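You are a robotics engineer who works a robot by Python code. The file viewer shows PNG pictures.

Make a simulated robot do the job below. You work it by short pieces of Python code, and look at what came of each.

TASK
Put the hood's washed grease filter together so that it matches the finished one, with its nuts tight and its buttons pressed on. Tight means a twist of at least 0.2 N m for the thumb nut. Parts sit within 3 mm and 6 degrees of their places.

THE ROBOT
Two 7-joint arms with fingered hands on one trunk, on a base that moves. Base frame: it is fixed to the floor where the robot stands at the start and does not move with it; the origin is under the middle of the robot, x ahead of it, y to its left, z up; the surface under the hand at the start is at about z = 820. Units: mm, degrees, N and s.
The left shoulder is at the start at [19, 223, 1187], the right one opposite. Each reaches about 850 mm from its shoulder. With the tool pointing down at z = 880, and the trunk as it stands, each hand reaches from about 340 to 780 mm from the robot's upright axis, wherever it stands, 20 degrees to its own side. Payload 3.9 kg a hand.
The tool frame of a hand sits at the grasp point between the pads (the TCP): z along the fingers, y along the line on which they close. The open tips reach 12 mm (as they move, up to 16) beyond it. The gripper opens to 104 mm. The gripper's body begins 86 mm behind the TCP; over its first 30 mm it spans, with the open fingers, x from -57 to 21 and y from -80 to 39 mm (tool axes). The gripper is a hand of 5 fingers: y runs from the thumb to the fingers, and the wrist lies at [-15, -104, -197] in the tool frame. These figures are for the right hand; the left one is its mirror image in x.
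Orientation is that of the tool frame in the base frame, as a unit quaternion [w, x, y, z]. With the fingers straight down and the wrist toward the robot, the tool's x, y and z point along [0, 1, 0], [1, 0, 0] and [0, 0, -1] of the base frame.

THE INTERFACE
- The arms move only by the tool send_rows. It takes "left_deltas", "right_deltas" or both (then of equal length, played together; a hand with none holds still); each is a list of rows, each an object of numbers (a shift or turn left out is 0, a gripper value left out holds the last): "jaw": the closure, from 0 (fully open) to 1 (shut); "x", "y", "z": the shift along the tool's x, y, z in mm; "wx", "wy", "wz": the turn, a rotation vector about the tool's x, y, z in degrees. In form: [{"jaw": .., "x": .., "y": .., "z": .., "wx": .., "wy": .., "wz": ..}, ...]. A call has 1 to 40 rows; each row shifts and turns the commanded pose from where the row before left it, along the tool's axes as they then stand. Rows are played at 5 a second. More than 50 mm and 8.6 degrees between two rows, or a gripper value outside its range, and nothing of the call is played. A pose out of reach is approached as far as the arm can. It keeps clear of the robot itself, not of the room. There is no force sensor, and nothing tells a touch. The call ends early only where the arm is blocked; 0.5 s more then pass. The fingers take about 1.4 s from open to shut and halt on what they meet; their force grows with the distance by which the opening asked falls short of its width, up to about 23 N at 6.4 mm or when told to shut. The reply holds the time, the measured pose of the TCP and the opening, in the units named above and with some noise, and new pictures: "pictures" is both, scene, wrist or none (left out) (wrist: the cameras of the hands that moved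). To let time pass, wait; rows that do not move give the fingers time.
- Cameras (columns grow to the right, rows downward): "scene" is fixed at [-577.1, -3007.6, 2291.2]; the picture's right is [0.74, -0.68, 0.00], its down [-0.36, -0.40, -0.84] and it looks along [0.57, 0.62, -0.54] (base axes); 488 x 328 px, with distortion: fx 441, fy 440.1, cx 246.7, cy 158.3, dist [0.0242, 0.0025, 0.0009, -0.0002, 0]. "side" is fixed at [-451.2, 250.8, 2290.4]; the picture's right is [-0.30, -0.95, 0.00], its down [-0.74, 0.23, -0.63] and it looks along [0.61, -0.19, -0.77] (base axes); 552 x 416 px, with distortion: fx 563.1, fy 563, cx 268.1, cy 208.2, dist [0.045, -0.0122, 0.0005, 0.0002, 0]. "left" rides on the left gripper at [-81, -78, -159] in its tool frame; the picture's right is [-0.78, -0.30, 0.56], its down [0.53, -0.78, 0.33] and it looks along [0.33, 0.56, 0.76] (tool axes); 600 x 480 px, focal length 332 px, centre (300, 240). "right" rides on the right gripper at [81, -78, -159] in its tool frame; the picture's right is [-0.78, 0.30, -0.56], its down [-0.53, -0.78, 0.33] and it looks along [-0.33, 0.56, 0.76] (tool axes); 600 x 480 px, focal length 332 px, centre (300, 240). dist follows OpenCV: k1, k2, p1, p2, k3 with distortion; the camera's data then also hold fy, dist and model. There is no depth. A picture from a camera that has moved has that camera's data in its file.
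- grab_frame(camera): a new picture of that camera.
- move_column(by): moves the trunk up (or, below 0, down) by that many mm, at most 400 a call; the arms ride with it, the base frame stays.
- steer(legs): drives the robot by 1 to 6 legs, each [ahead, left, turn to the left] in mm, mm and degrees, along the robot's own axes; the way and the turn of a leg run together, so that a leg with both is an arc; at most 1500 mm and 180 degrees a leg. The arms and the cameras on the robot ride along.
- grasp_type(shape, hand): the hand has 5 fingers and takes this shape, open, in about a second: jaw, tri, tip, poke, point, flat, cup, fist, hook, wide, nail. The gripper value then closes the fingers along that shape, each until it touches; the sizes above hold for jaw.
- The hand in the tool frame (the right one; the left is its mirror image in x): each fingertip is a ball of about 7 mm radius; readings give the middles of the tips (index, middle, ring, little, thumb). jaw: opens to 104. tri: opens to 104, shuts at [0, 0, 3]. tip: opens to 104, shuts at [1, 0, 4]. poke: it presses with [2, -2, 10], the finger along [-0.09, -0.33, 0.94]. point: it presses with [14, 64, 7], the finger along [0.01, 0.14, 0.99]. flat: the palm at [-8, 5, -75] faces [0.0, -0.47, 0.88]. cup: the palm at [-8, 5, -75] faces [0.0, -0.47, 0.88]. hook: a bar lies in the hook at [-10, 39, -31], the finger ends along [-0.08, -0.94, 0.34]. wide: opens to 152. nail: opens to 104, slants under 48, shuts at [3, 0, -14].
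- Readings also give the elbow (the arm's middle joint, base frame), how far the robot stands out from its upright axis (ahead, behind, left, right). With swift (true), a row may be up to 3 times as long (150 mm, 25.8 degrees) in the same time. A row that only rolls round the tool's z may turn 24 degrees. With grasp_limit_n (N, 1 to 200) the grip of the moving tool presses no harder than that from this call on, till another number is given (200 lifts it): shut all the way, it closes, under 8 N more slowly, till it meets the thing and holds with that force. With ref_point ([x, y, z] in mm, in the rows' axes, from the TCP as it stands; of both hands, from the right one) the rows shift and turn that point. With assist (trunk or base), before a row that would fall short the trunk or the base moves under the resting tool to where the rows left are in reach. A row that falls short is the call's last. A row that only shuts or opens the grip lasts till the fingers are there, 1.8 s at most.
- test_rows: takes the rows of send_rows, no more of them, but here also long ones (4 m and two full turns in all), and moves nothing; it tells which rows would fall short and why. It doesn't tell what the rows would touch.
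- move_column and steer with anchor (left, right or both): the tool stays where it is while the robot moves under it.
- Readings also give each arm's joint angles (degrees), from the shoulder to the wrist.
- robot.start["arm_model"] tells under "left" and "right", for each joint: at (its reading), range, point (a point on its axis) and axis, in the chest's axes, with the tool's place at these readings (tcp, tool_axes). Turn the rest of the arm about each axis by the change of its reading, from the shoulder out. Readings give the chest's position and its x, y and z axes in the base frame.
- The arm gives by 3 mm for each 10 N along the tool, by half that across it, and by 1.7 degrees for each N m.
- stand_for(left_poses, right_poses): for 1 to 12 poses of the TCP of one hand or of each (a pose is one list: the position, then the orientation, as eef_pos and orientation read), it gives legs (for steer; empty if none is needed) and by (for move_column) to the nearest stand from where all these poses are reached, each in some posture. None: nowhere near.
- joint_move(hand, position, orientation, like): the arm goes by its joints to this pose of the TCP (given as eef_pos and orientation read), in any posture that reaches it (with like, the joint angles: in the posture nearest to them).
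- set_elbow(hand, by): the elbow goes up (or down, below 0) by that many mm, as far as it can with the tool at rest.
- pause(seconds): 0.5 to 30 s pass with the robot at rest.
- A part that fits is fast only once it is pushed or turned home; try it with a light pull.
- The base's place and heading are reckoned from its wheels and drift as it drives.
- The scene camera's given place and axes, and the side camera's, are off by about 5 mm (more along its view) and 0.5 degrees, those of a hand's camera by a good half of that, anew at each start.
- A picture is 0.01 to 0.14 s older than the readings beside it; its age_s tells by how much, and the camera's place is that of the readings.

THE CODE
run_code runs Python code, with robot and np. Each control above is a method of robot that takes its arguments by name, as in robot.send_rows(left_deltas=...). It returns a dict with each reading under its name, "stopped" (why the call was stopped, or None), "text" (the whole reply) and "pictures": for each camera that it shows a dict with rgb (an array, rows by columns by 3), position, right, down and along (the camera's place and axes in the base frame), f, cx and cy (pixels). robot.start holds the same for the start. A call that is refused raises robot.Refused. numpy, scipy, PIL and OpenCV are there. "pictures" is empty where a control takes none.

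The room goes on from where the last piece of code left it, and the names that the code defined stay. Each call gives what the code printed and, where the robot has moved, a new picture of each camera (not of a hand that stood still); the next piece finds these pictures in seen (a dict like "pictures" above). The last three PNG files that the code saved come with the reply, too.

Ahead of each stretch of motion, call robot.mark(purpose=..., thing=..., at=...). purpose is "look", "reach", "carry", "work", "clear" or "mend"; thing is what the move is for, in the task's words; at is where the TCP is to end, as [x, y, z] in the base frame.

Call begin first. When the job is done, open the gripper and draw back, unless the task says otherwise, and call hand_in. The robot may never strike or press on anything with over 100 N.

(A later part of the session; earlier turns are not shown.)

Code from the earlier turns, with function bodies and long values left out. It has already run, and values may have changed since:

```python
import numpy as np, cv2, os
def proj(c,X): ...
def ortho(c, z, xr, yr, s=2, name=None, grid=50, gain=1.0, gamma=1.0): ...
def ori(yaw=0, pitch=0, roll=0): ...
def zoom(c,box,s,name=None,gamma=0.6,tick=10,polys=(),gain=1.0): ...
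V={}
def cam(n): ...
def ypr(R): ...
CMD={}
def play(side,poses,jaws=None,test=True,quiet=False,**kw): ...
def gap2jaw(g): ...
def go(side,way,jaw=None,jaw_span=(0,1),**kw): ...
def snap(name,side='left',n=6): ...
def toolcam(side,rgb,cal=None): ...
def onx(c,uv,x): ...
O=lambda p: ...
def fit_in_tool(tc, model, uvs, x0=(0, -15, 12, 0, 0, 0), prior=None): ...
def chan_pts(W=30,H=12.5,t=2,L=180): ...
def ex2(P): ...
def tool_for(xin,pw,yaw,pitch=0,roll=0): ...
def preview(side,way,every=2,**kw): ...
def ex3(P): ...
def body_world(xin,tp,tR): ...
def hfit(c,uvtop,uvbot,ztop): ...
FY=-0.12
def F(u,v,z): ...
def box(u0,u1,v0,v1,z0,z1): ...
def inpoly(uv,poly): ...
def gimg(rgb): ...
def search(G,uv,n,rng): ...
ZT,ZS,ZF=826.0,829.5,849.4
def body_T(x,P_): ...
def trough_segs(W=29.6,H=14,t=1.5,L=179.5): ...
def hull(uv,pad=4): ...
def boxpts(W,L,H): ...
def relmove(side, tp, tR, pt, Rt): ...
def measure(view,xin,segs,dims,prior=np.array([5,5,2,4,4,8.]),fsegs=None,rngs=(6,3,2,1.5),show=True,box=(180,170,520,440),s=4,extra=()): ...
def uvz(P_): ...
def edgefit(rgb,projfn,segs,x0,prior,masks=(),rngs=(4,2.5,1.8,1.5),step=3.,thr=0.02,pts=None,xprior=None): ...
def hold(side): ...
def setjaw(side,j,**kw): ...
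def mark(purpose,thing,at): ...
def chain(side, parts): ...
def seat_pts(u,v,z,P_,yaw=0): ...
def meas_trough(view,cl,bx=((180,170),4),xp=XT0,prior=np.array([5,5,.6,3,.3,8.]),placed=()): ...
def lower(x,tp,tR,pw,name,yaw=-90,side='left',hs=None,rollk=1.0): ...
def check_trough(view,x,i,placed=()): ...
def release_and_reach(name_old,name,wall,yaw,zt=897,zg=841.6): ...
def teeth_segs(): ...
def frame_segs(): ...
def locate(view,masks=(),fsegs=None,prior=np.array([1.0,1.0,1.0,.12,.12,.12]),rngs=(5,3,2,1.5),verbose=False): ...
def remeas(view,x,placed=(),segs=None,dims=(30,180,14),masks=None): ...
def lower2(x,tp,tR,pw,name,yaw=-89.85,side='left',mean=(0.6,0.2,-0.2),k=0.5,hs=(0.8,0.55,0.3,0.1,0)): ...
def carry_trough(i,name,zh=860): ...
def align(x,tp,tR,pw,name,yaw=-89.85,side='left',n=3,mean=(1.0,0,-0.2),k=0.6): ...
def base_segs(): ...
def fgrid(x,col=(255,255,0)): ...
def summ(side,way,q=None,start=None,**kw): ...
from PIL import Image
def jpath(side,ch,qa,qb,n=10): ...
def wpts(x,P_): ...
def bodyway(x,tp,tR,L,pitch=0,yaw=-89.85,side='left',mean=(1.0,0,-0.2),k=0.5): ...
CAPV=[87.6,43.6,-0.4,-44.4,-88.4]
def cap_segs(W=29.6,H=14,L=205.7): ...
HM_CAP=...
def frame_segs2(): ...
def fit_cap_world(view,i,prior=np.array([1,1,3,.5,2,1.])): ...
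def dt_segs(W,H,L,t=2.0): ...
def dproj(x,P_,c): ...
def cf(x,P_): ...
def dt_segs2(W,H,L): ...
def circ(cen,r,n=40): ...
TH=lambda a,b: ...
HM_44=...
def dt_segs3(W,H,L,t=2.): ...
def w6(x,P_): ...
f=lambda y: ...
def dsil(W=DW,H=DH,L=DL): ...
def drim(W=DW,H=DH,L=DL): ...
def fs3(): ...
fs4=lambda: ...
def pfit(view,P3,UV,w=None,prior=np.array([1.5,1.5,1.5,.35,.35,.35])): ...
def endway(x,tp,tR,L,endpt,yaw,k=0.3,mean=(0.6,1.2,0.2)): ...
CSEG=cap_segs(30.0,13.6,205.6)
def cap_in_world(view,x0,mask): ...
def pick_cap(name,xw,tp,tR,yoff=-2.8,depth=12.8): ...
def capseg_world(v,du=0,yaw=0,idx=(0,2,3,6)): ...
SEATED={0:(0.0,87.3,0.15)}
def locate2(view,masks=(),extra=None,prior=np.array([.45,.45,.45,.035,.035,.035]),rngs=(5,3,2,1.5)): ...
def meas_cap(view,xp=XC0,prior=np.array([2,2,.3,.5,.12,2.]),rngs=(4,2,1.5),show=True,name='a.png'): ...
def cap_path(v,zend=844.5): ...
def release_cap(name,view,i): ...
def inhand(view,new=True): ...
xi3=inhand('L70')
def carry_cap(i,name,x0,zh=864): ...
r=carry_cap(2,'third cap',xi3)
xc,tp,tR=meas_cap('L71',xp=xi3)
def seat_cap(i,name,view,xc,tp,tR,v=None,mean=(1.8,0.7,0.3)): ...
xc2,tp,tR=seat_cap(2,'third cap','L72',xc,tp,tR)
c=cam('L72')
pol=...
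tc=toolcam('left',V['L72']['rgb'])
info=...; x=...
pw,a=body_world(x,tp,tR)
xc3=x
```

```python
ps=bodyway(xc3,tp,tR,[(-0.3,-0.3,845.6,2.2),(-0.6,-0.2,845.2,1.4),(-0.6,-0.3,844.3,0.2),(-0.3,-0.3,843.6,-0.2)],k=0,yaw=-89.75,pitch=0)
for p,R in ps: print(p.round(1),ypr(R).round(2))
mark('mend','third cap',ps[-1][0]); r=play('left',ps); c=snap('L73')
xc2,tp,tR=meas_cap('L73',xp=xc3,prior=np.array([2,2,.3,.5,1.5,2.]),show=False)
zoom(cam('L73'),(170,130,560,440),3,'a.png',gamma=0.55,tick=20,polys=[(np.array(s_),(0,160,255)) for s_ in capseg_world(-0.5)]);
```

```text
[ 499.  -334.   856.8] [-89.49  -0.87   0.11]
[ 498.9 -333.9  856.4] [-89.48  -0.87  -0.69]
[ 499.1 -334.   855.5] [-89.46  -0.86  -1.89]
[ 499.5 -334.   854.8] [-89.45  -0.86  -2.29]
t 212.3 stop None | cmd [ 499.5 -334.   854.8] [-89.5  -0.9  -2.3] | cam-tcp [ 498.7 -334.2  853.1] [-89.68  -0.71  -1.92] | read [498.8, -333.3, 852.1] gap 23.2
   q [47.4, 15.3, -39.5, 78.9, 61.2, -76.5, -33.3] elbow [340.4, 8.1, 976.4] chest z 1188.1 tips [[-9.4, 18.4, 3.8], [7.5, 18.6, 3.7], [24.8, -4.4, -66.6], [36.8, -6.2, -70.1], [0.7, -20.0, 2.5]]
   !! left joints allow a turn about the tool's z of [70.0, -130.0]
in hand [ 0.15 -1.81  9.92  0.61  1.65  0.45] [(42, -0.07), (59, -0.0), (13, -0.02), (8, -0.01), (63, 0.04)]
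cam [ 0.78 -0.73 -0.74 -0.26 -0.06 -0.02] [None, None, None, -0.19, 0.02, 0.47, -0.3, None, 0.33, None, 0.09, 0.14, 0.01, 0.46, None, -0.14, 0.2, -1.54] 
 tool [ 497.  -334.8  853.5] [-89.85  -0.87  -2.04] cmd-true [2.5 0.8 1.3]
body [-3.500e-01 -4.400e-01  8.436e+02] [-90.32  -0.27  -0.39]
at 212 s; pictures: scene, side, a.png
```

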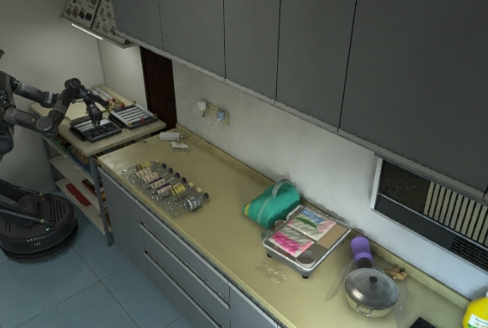

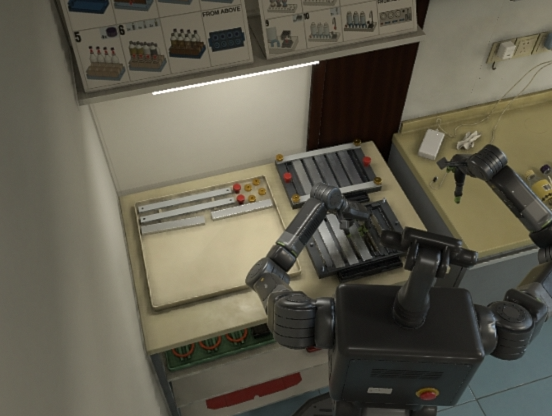

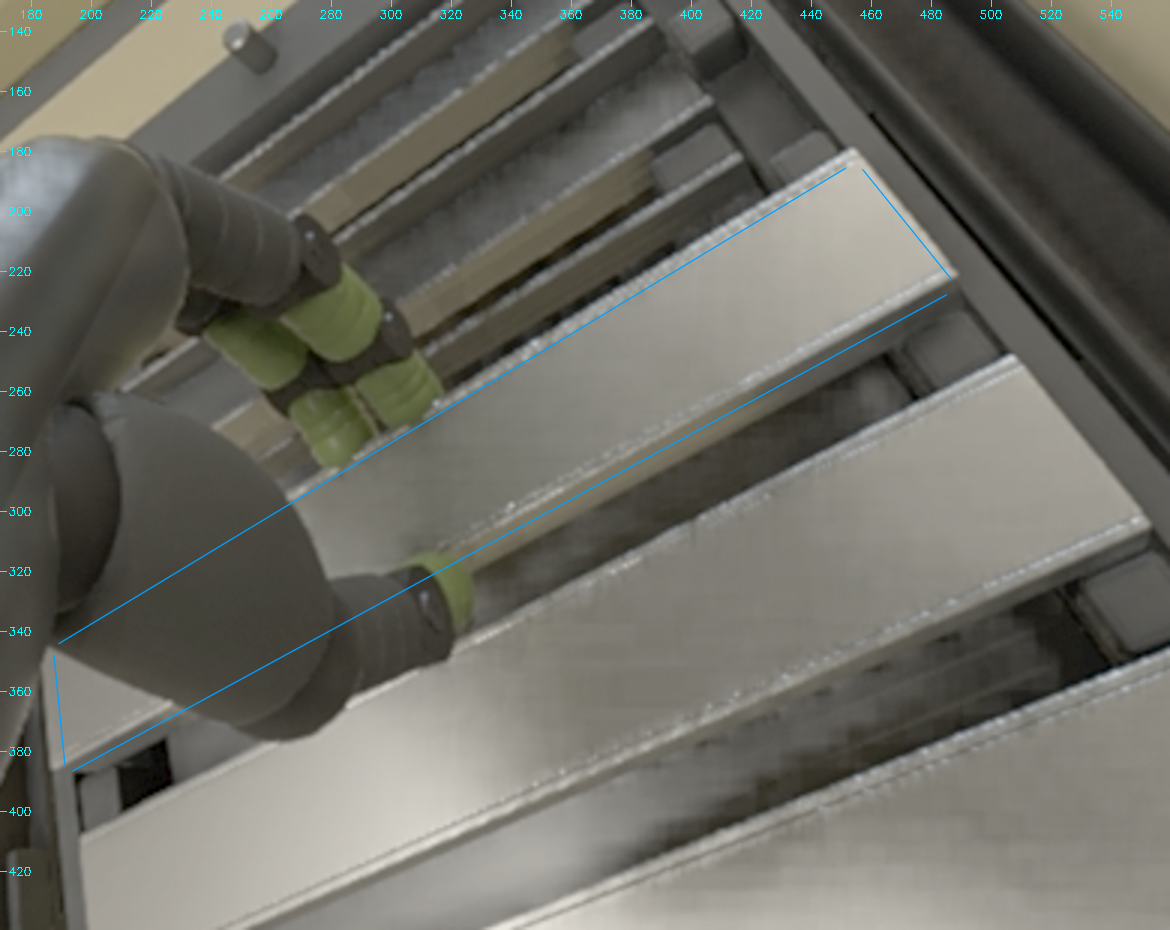

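```python
release_cap('third cap','L74',2)
ims=[ortho(cam(n),842.3,(680,850),(-20,330),3,None,grid=20,gamma=0.8) for n in ('L0','L60')]
Image.fromarray(np.vstack(ims)).save('b.png')
zoom(cam('L60'),(370,0,600,170),5,'c.png',gamma=0.7,tick=20);
```

```text
t 214.7 stop None | cmd [ 499.8 -336.   882.8] [-89.5  -0.9  -2.3] | cam-tcp [ 496.8 -335.2  882.4] [-89.73  -0.72  -2.18] | read [498.1, -335.8, 881.8] gap 39.5
   q [49.7, 15.4, -38.9, 80.6, 61.9, -79.5, -31.0] elbow [345.3, 4.7, 985.3] chest z 1188.1 tips [[-7.6, 25.7, 4.0], [8.8, 26.4, 3.5], [25.1, -7.0, -55.8], [36.8, -7.2, -61.9], [1.0, -27.8, 2.2]]
   !! left joints allow a turn about the tool's z of [70.0, -120.0]
cam [-0.39 -0.12  0.78 -0.15 -0.04 -0.29] [None, None, None, 0.08, -0.09, 0.49, -0.73, None, 0.0, None, -0.15, 0.02, -0.27, 0.48, None, 0.85, 0.47, -0.47] 
 tool [ 497.1 -336.3  882.2] [-90.04  -0.74  -2.09] cmd-true [2.7 0.3 0.6]
cap 2 du dv dz yaw pitch roll [ 0.03 -0.07  0.69 -0.15 -0.23 -0.87] [(70, -0.07), (13, 0.04), (8, -0.01), (61, 0.07)]
as seated [-0.13 -0.31 -0.    0.17 -0.   -0.01] [(70, -0.29), (13, 0.16), (8, -0.41), (61, 0.25)]
at 215 s; pictures: scene, left, side, a.png, b.png, c.png
```

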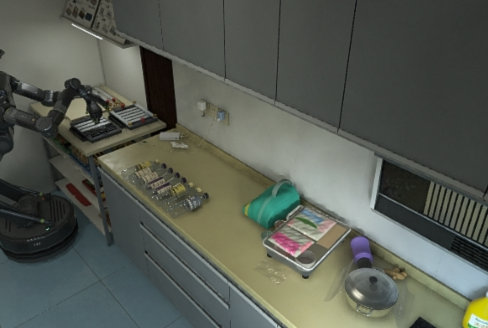

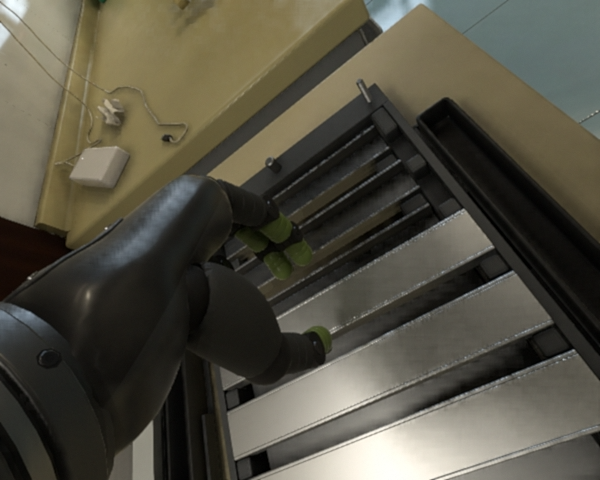

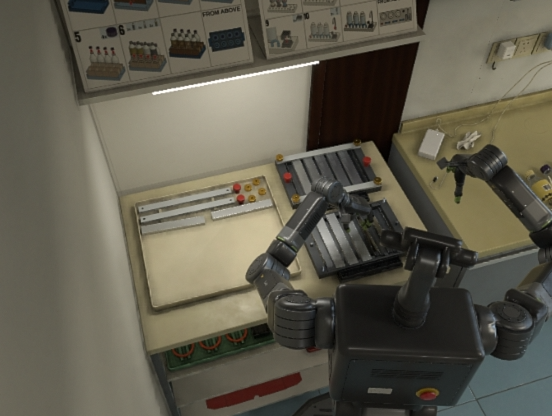

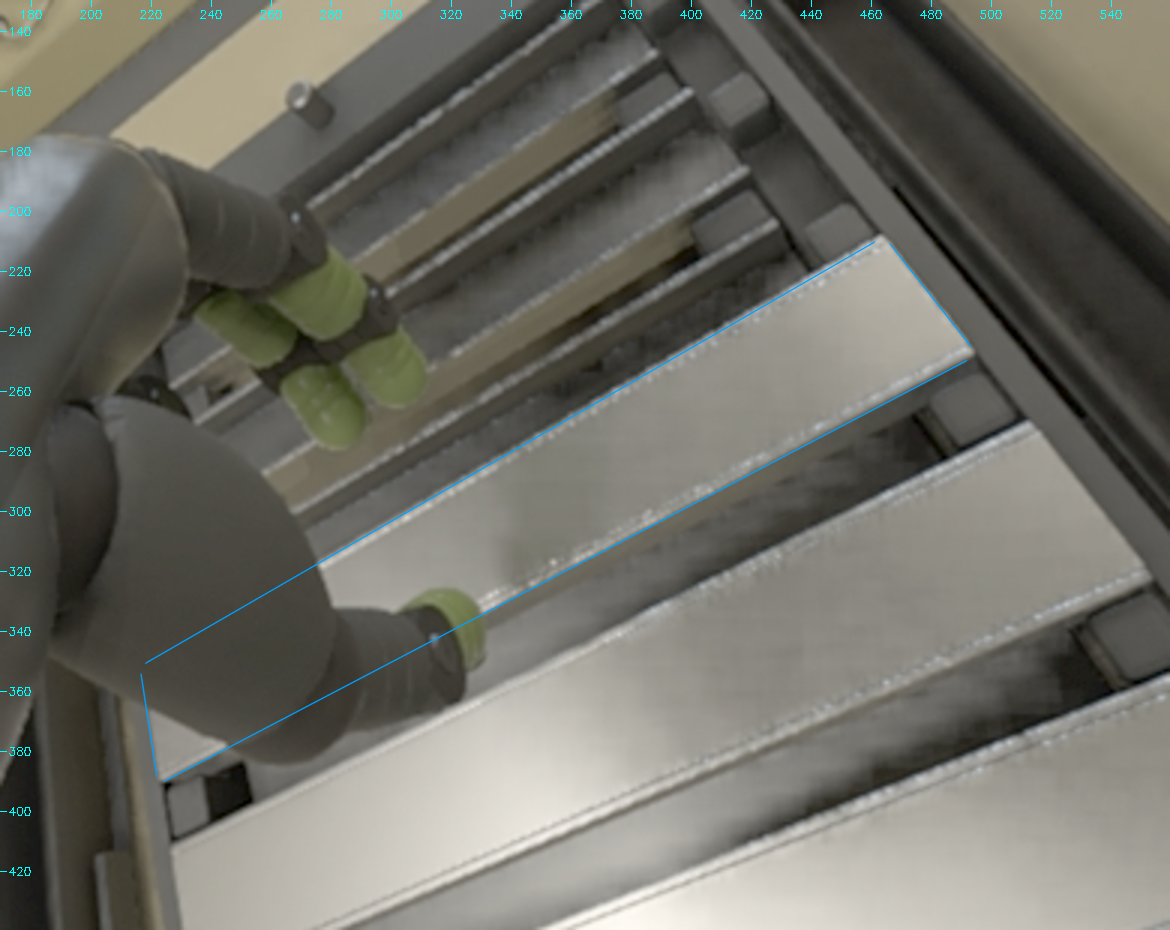

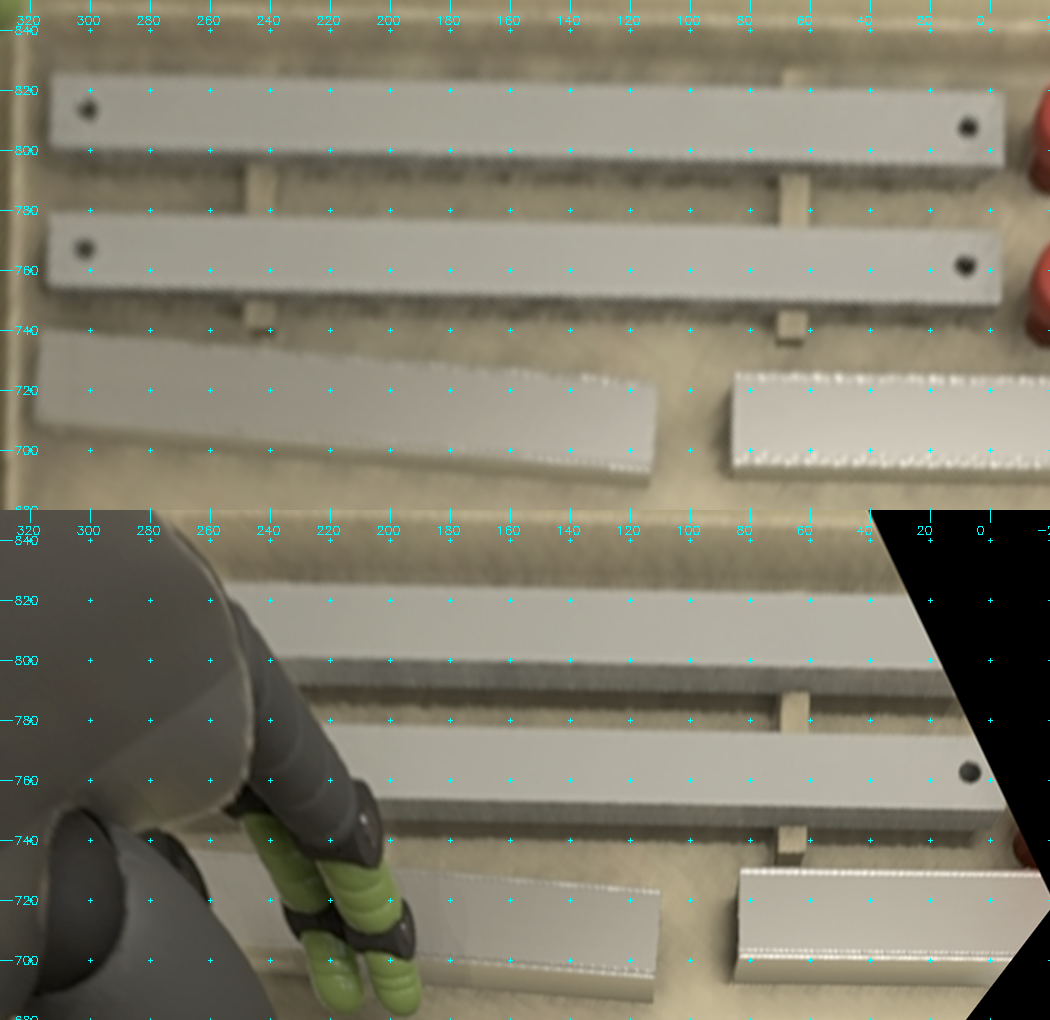

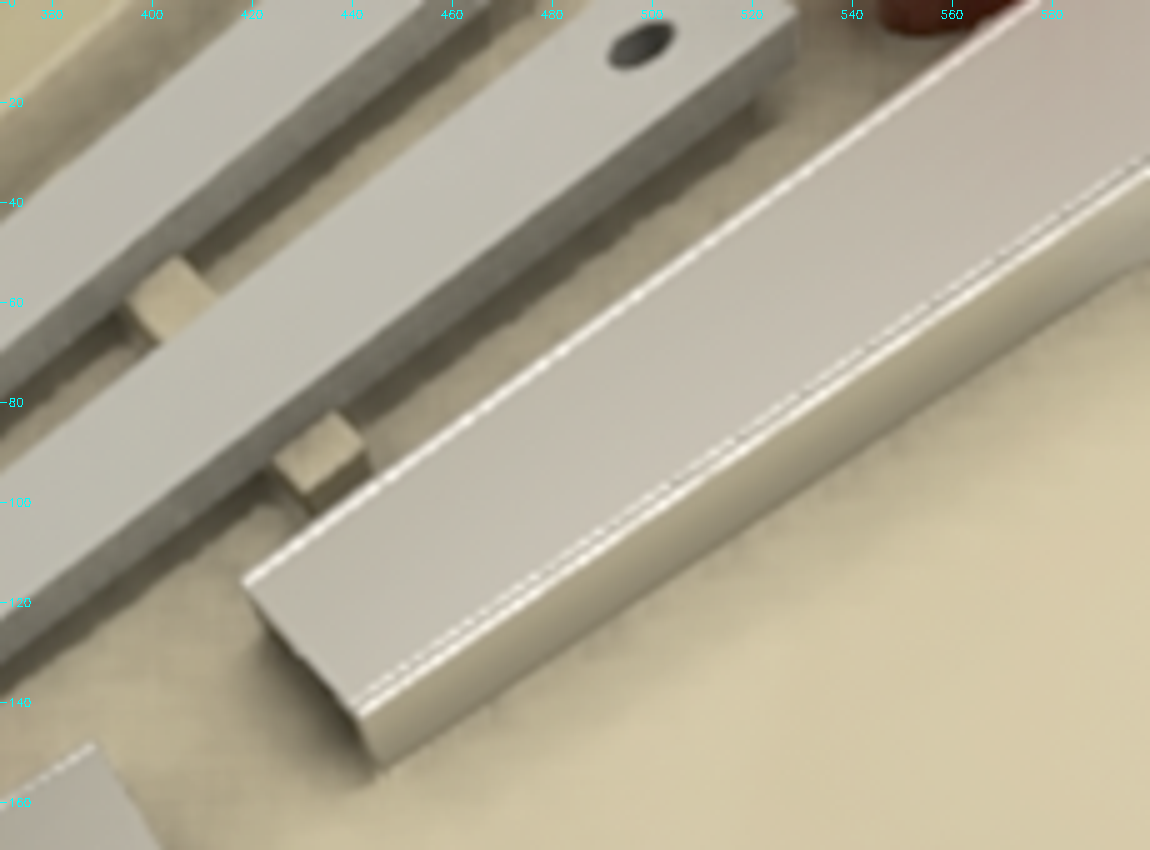

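```python
p,R=hold('left'); g=np.array([714.5,216.8,840.2]); Rg=ori(-4.7,-0.5); mark('reach','fourth cap',g)
way=[(np.r_[p[:2],897],R),(np.r_[g[:2],890],Rg),(g+[0,0,19],Rg)]; summ('left',way); q1,e1=summ('left',way+[(g,Rg)])
r=go('left',way,jaw=gap2jaw(42),jaw_span=(0.3,0.6),v0=14,v1=6,acc=11,blend=18)
c=snap('L75')
xw,tp,tR=cap_in_world('L75',[717,214.5,829.5,-4.7],HM_44)
ortho(c,843,(680,850),(-20,330),3,'b.png',grid=20,gamma=0.8);
```

```text
rows 18 max y 220.0 end [ 309.  208. 1036.] clear wall,table,chest [70. 68. 80.] jm 34.0 err 0.0 [ 39.  51.  -9.  53.  51. -59.  -9.]
rows 18 max y 220.0 end [ 309.  204. 1030.] clear wall,table,chest [70. 68. 80.] jm 34.0 err 0.0 [ 39.  50.  -9.  51.  51. -57. -11.]
t 219.4 stop None | cmd [714.5 216.8 859.2] [-4.7 -0.5  0. ] | cam-tcp [714.7 214.4 860. ] [-4.68 -0.32  0.23] | read [714.6, 213.9, 858.5] gap 42.7
   q [39.0, 51.0, -7.9, 54.1, 49.8, -60.0, -9.1] elbow [307.4, 205.2, 1030.6] chest z 1187.4 tips [[-9.0, 28.1, 4.2], [7.7, 27.9, 3.6], [25.3, -7.0, -54.7], [36.8, -7.2, -61.9], [0.2, -29.4, 3.8]]
   !! left joints allow a turn about the tool's z of [30.0, -90.0]
cap [717.23 213.3  831.54  -4.7 ] [(67, 0.46), (13, -0.09), (6, 0.05), (49, -0.33)] in tool [-1.   2.5 28.4] yaw diff -0.02
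at 219 s; pictures: scene, left, side, a.png, b.png
```

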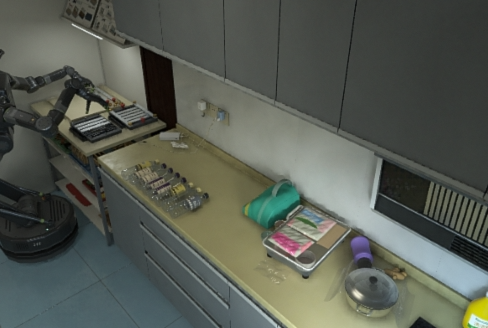

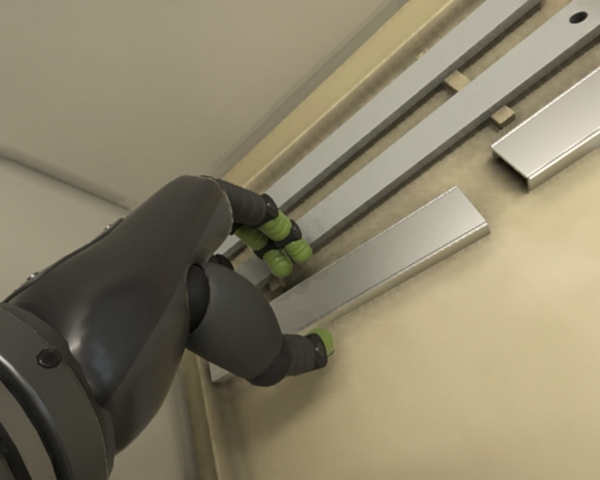

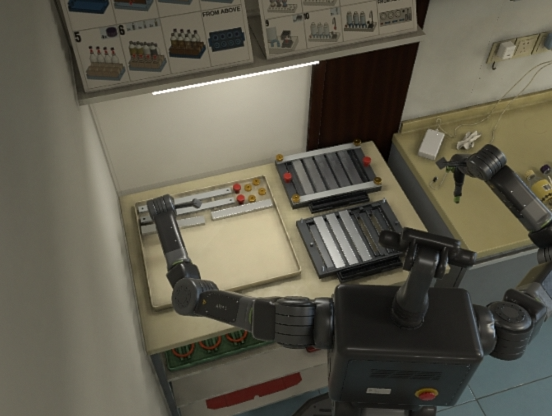

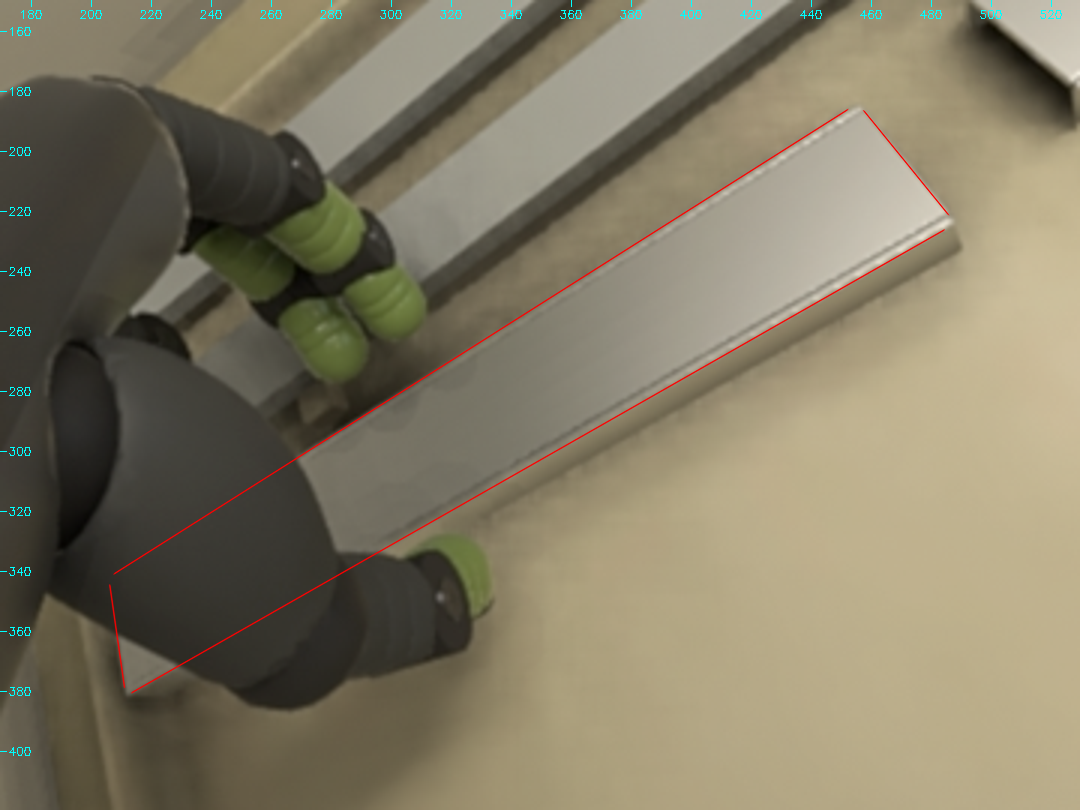

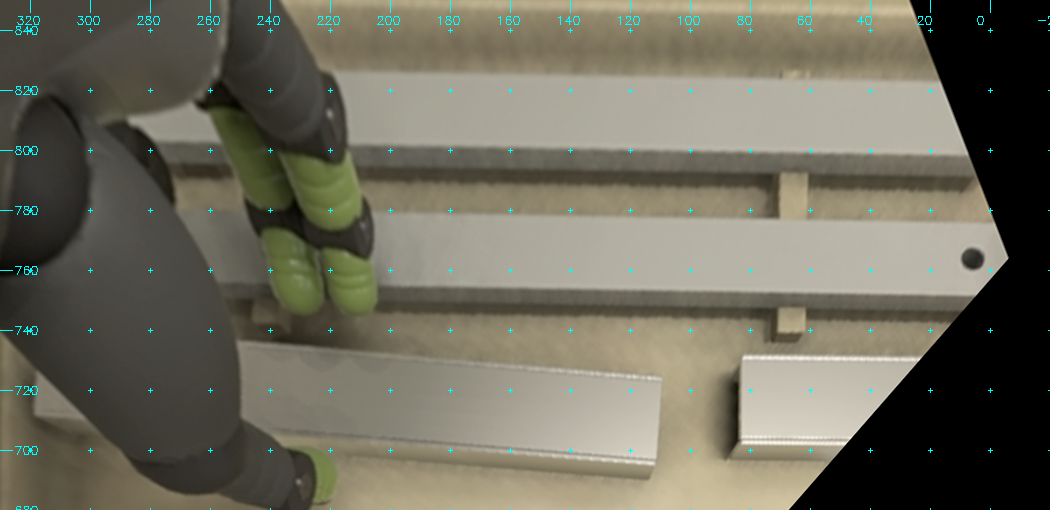

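```python
p,R=hold('left'); ex=R[:,1]*[1,1,0]; ey=R[:,0]
P=lambda a,dz:(p+ex*a+ey*(-1.5)+[0,0,-dz],R)
ps=[P(-1.2,4),P(-2.3,9),P(-2.6,13),P(-5,15.3),P(-7.8,17),P(-9,18.3),P(-9,18.6)]; mark('reach','fourth cap',ps[-1][0])
r=play('left',ps)
r=setjaw('left',1.0,grasp_limit_n=20)
xi=inhand('L76')
a=zoom(cam('L68'),(255,235,345,350),6,None,gamma=0.7); b=zoom(cam('L76'),(255,235,345,350),6,None,gamma=0.7)
Image.fromarray(np.hstack([a,b])).save('a.png')
```

```text
t 221.1 stop None | cmd [705.4 216.  840.6] [-4.7 -0.5  0. ] | cam-tcp [705.7 213.4 840.1] [-4.75 -0.25  0.26] | read [706.2, 214.3, 840.4] gap 42.9
   q [35.5, 50.8, -7.0, 55.5, 50.1, -58.2, -8.4] elbow [300.3, 207.8, 1024.6] chest z 1187.4 tips [[-9.0, 28.1, 4.2], [7.7, 27.9, 3.6], [25.3, -7.0, -54.7], [36.8, -7.2, -61.9], [0.2, -29.4, 3.8]]
   !! left joints allow a turn about the tool's z of [30.0, -100.0]
t 222.4 stop None | cmd [705.4 216.  840.6] [-4.7 -0.5  0. ] | cam-tcp [705.7 213.2 840.1] [-4.76 -0.25  0.25] | read [706.3, 214.2, 840.4] gap 26.4
   q [35.6, 50.8, -7.0, 55.5, 50.1, -58.2, -8.4] elbow [302.6, 210.9, 1024.7] chest z 1187.3 tips [[-8.5, 18.7, 3.4], [9.2, 17.8, 3.9], [24.6, -6.4, -56.6], [36.1, -8.2, -64.6], [0.1, -22.1, 3.1]]
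   !! left joints allow a turn about the tool's z of [30.0, -100.0]
[ 0.07  0.25 10.76  0.48 -0.    1.67] [(15, -0.19), (10, -0.06), (9, -0.03), (31, 0.31)]
at 222 s; pictures: scene, left, side, b.png, a.png
```

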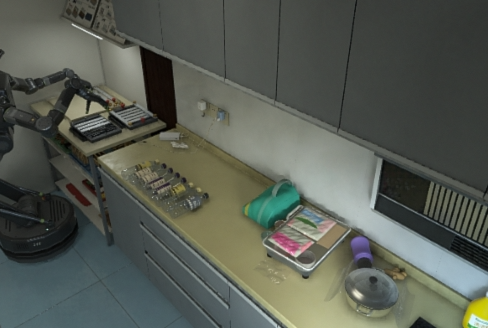

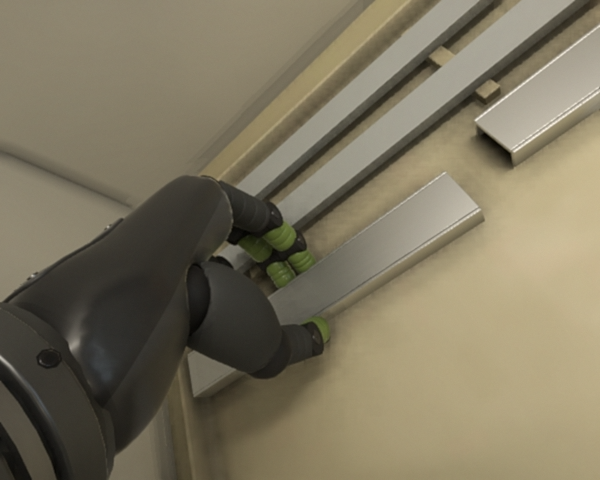

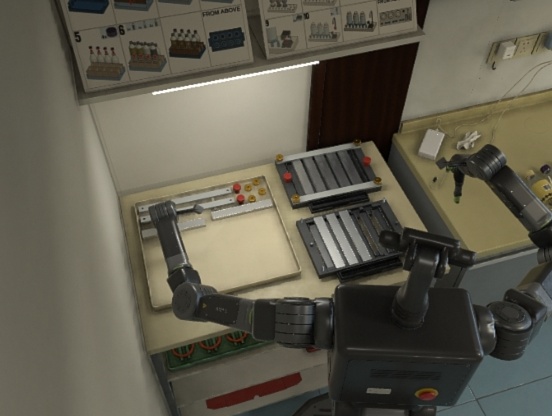

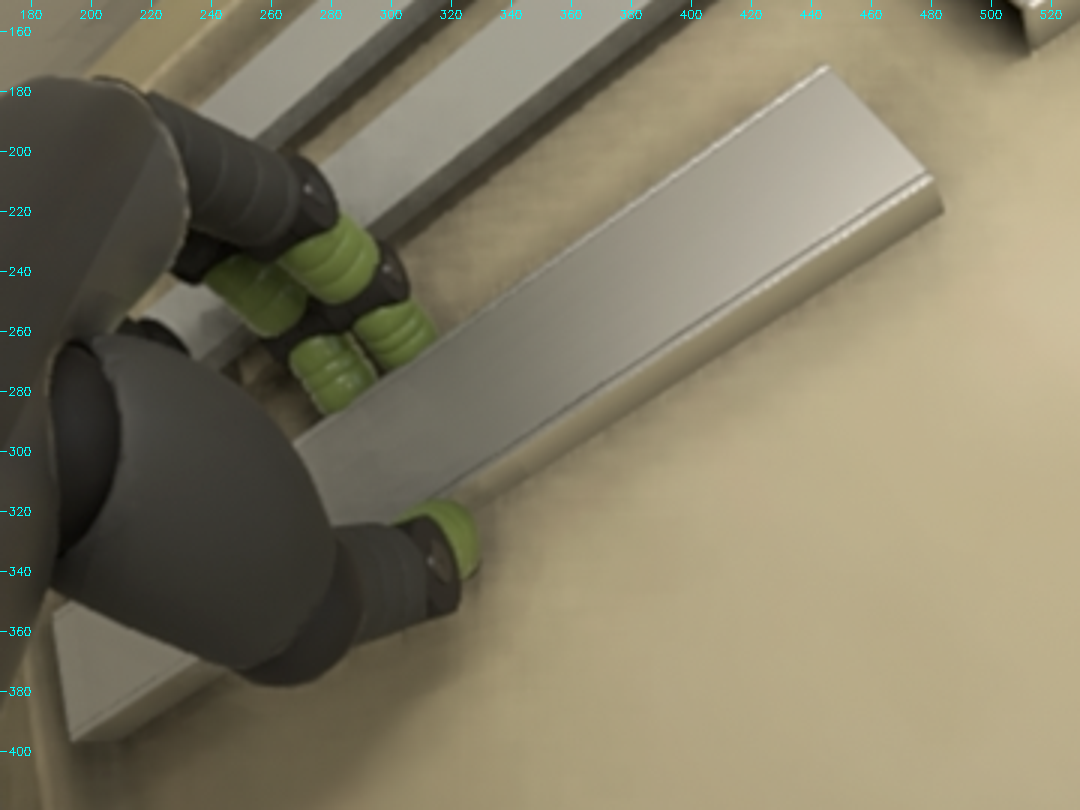

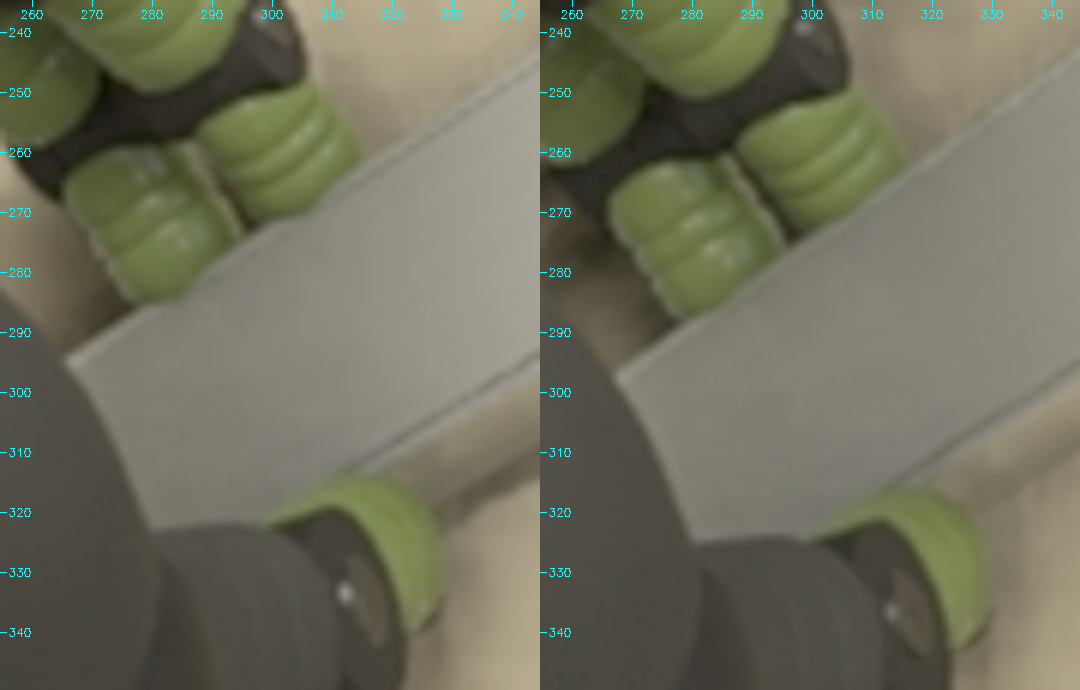

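```python
def cap_from_corners(view,RF,RN,LN):
    tc=toolcam('left',V[view]['rgb']); W_,H_,L_=30,13.6,205.6
    x,res=fit_in_tool(tc,[[W_/2,-L_/2,H_],[-W_/2,-L_/2,H_],[-W_/2,L_/2,H_]],np.array([RF,RN,LN],float),x0=np.array([0.3,-1.7,10.5,1,0,0]),prior=np.array([3,1.5,1,1,.4,3])); print(x.round(2),res); return x
xi=cap_from_corners('L76',(445.5,171),(481,208.5),(193,397))
r=carry_cap(3,'fourth cap',xi*np.array([1,1,1,1,1,0.6]))
assert r['left_finger_gap']>20
c=snap('L77')
xc,tp,tR=meas_cap('L77',xp=xi,rngs=(7,4,2,1.5))
```

```text
[-0.05 -2.36 11.61  2.6   0.18 -3.28] [-0.6 -0.3  0.5  0.3 -0.  -0.1]
rows 19 max y 223.0 end [349. -36. 995.] clear wall,table,chest [70. 67. 63.] jm 32.0 err 0.0 [ 53.   9. -42.  72.  59. -77. -34.]
t 228.7 stop None | cmd [ 499.4 -379.   875.4] [-91.9   0.    0. ] | cam-tcp [ 498.2 -377.3  874. ] [-91.97   0.23   0.13] | read [497.2, -379.1, 873.9] gap 23.3
   q [52.5, 9.5, -42.0, 74.1, 58.8, -77.0, -32.9] elbow [347.2, -30.1, 992.4] chest z 1187.5 tips [[-8.0, 18.3, 4.0], [9.2, 17.8, 3.9], [25.2, -3.3, -65.8], [36.8, -5.2, -70.5], [-0.3, -20.6, 2.4]]
   !! left joints allow a turn about the tool's z of [50.0, -130.0]
in hand [ 0.24 -1.78 10.55 -0.19 -0.04 -2.74] [(42, -0.35), (59, 0.06), (13, 0.03), (13, -0.02), (61, 0.07)]
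cam [ 0.74 -1.08 -0.54 -0.29 -0.04 -0.1 ] [None, None, None, 0.12, 0.27, 0.33, -0.35, -0.19, None, None, None, None, None, 1.05, 0.94, None, -0.52, 0.53, -1.2] 
 tool [ 496.3 -378.4  874.5] [-9.222e+01  6.000e-02  6.000e-02] cmd-true [ 3.1 -0.6  0.9]
body [-4.2000e-01 -4.3910e+01  8.6391e+02] [-8.948e+01 -1.300e-01  2.000e-02]
at 229 s; pictures: scene, left, side, a.png
```

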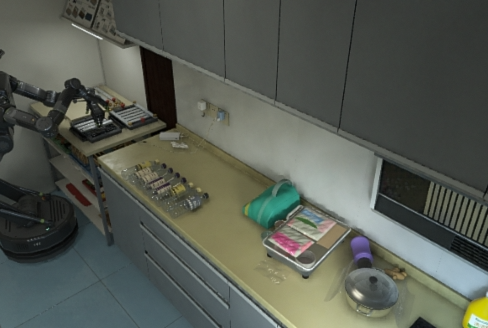

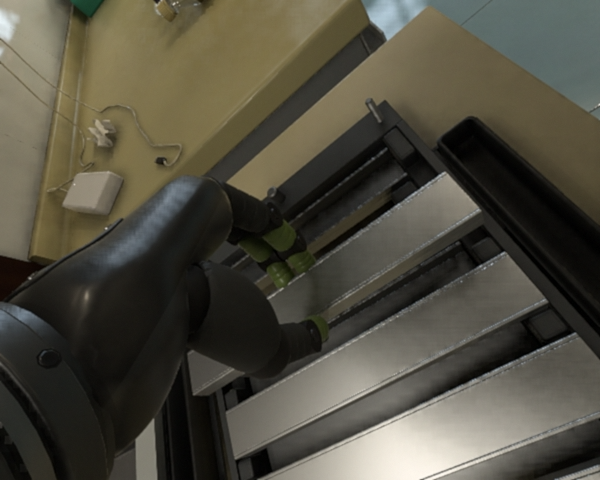

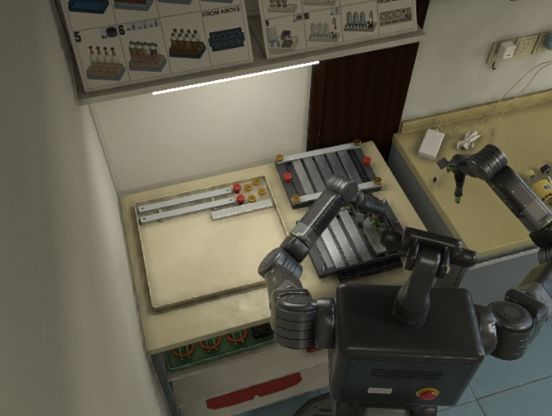

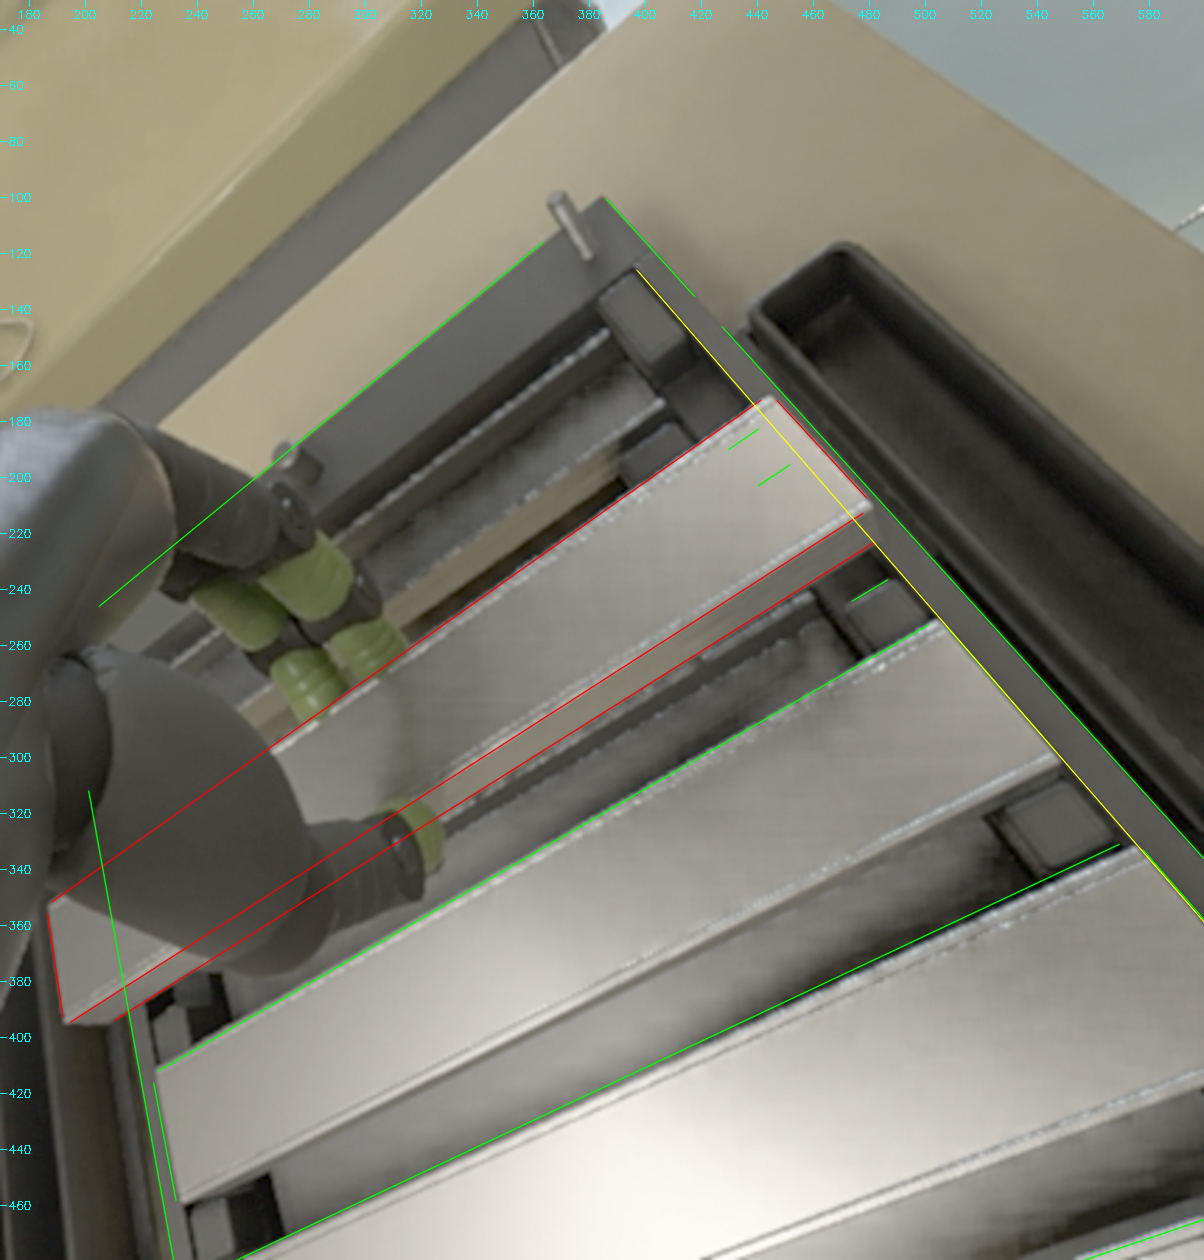

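```python
S_all=dict(SEATED); SEATED.clear(); SEATED[2]=S_all[2]
xc,tp,tR=meas_cap('L77',xp=xc,show=False)
def seat_cap(i,name,view,xc,tp,tR,v=None,mean=(2.4,0.2,0.8),yaw=-89.75):
    v=CAPV[i]-0.05 if v is None else v
    L=cap_path(v,844); L=[(u+0.3,v_,z,ro) for u,v_,z,ro in L]
    ps=bodyway(xc,tp,tR,L[(1 if CMD['left'][0][2]<875.8 else 0):],mean=mean,k=0.4,yaw=yaw,pitch=0.5)
    mark('carry',name,ps[-1][0]); r=play('left',ps); c=snap(view)
    x,tp,tR=meas_cap(view,xp=xc,prior=np.array([2,2,.3,.5,1.5,2.]),show=False,rngs=(6,3,2,1.5))
    print('near end',uvz(body_T(x,[[0,-102.8,0]])[0]@tR.T+tp),'far end',uvz(body_T(x,[[0,102.8,0]])[0]@tR.T+tp))
    zoom(cam(view),(170,130,560,440),3,'a.png',gamma=0.55,tick=20,polys=[(np.array(s_),(0,160,255)) for s_ in capseg_world(v)]); return x,tp,tR
xc2,tp,tR=seat_cap(3,'fourth cap','L78',xc,tp,tR)
```

```text
in hand [ 0.27 -1.84 10.39 -0.29 -0.16 -2.68] [(42, -0.29), (60, 0.07), (13, 0.04), (13, -0.03), (61, 0.05)]
cam [ 0.49 -0.84 -1.02 -0.28 -0.05 -0.02] [None, None, None, -0.09, 0.17, 0.4, -0.72, None, None, -0.01, 0.08, None, None, -0.08, 0.47, -0.91] 
 tool [ 496.4 -378.   874.8] [-9.216e+01  4.000e-02  2.000e-02] cmd-true [ 3.  -1.   0.6]
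body [-2.8000e-01 -4.3420e+01  8.6446e+02] [-89.48  -0.24  -0.15]
t 230.6 stop None | cmd [ 499.3 -379.6  855. ] [-92.3   0.7   0.1] | cam-tcp [ 498.1 -380.7  854. ] [-92.61   1.05   0.52] | read [497.8, -381.5, 854.6] gap 23.3
   q [51.8, 8.7, -43.0, 71.4, 58.1, -75.2, -35.1] elbow [343.3, -35.3, 990.5] chest z 1187.5 tips [[-8.0, 18.3, 4.0], [8.7, 16.7, 3.3], [25.2, -3.3, -65.8], [36.8, -5.2, -70.5], [-0.3, -20.6, 2.4]]
   !! left joints allow a turn about the tool's z of [50.0, -120.0]
in hand [ 0.83 -2.41  9.91 -0.2   1.78 -2.49] [(41, -0.11), (62, 0.08), (13, -0.01), (10, 0.01), (64, 0.01)]
cam [ 0.34  0.46 -1.45 -0.21 -0.06  0.01] [None, None, None, -0.1, 0.1, 0.46, -0.97, None, None, -0.07, None, 0.34, None, -0.12, 0.47, -0.97] 
 tool [ 497.2 -379.9  854.8] [-92.74   0.91   0.4 ] cmd-true [2.1 0.3 0.2]
body [  1.18 -44.71 844.97] [-90.26   0.65   2.21]
near end [-101.54  -44.42  841.  ] far end [103.91 -45.   848.94]
at 231 s; pictures: scene, left, side, a.png
```

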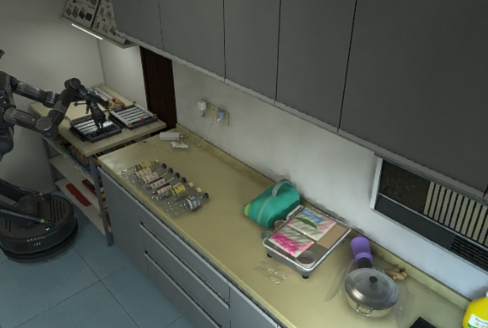

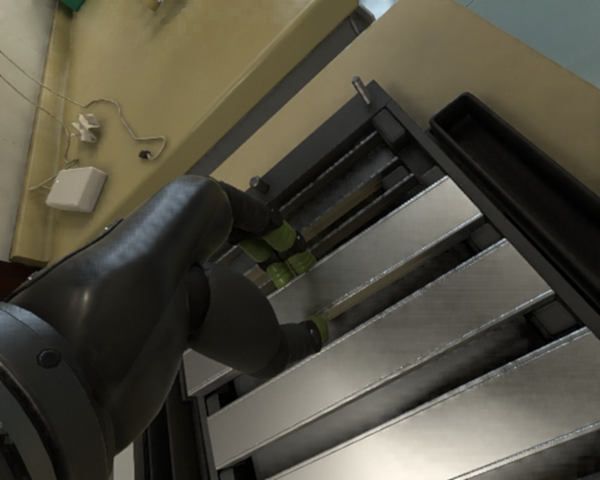

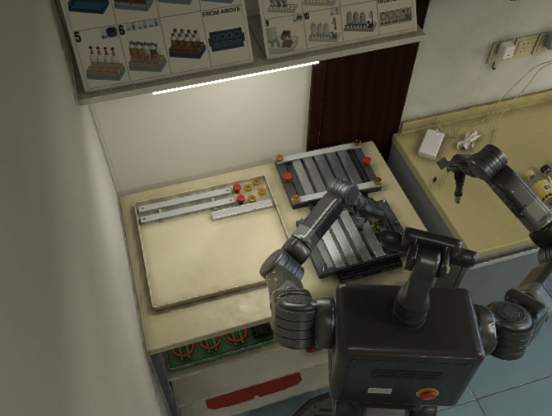

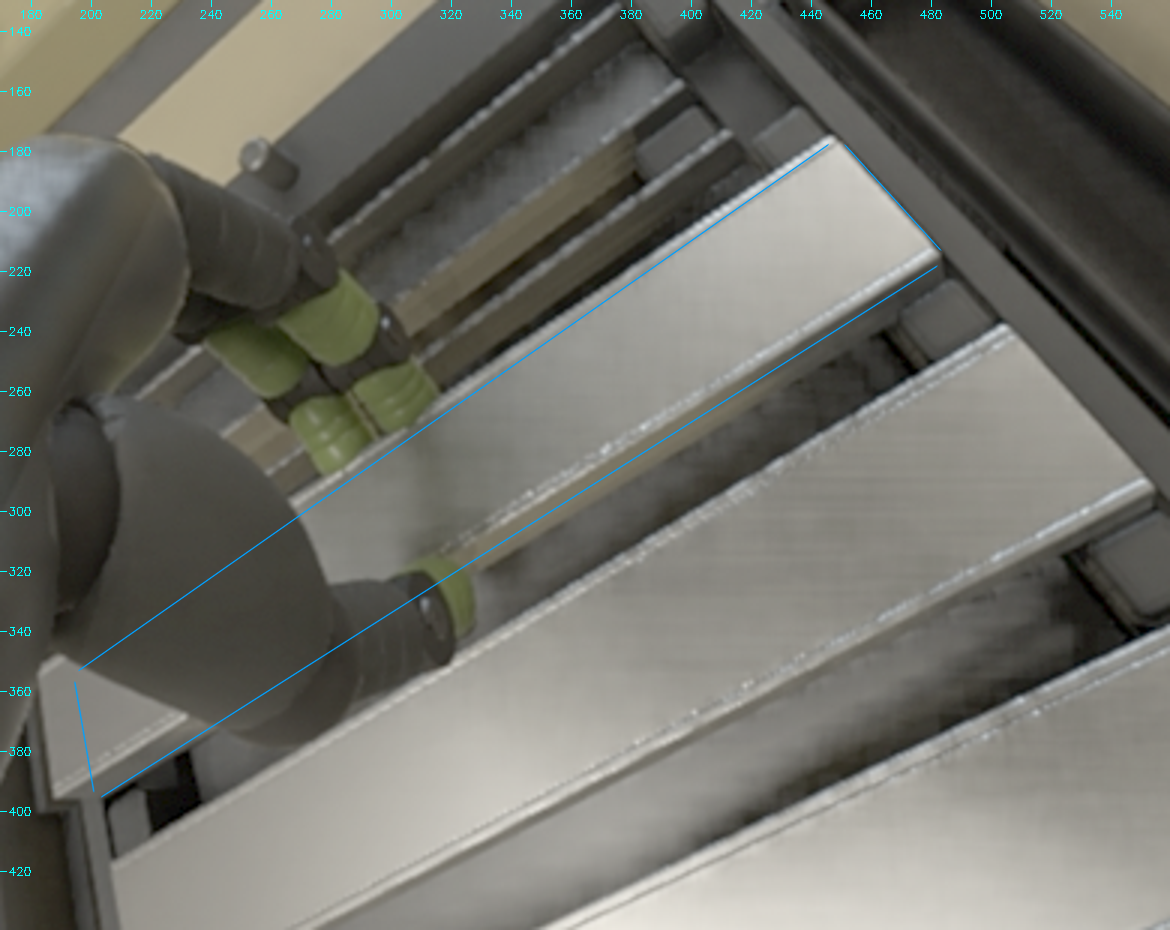

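```python
def finish_cap(i,name,view,x,tp,tR,L,yaw=-89.8):
    ps=bodyway(x,tp,tR,L,k=0,yaw=yaw,pitch=0.3)
    mark('mend',name,ps[-1][0]); r=play('left',ps); c=snap(view)
    x,tp,tR=meas_cap(view,xp=x,prior=np.array([2,2,.3,.5,1.5,2.]),show=False,rngs=(6,3,2,1.5))
    print('near end',uvz(body_T(x,[[0,-102.8,0]])[0]@tR.T+tp),'far end',uvz(body_T(x,[[0,102.8,0]])[0]@tR.T+tp))
    zoom(cam(view),(170,130,560,440),3,'a.png',gamma=0.55,tick=20,polys=[(np.array(s_),(0,160,255)) for s_ in capseg_world(CAPV[i])]); return x,tp,tR
v=-44.4
xc2,tp,tR=finish_cap(3,'fourth cap','L79',xc2,tp,tR,[(-0.3,v,845.8,2.4),(-1.3,v,845.4,1.8),(-1.3,v,844.4,0.4),(-0.8,v,843.6,-0.2)])
```

```text
t 231.7 stop None | cmd [ 497.7 -379.3  853.7] [-92.    0.3  -2.3] | cam-tcp [ 496.5 -380.1  851.9] [-92.02   0.61  -2.06] | read [496.3, -380.4, 852.4] gap 23.2
   q [51.8, 8.4, -42.1, 69.9, 59.7, -75.8, -35.1] elbow [345.5, -36.6, 989.9] chest z 1187.5 tips [[-8.0, 18.3, 4.0], [8.7, 16.7, 3.3], [25.2, -3.3, -65.8], [36.8, -5.2, -70.5], [1.0, -20.9, 2.1]]
   !! left joints allow a turn about the tool's z of [50.0, -130.0]
in hand [ 1.13 -2.44  9.71 -0.29  1.36 -1.97] [(41, -0.13), (59, 0.02), (13, 0.01), (10, 0.01), (65, 0.03)]
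cam [-0.01  0.35 -1.75 -0.21 -0.05 -0.05] [None, None, None, -0.07, 0.11, 0.43, -0.77, None, None, -0.12, None, 0.35, None, -0.06, 0.55, -1.2] 
 tool [ 495.8 -379.5  853.2] [-92.18   0.49  -2.13] cmd-true [2.  0.2 0.5]
body [-3.8000e-01 -4.4270e+01  8.4347e+02] [-90.2    0.25  -0.76]
near end [-103.17  -44.13  844.84] far end [102.41 -44.41 842.11]
at 232 s; pictures: scene, side, a.png
```

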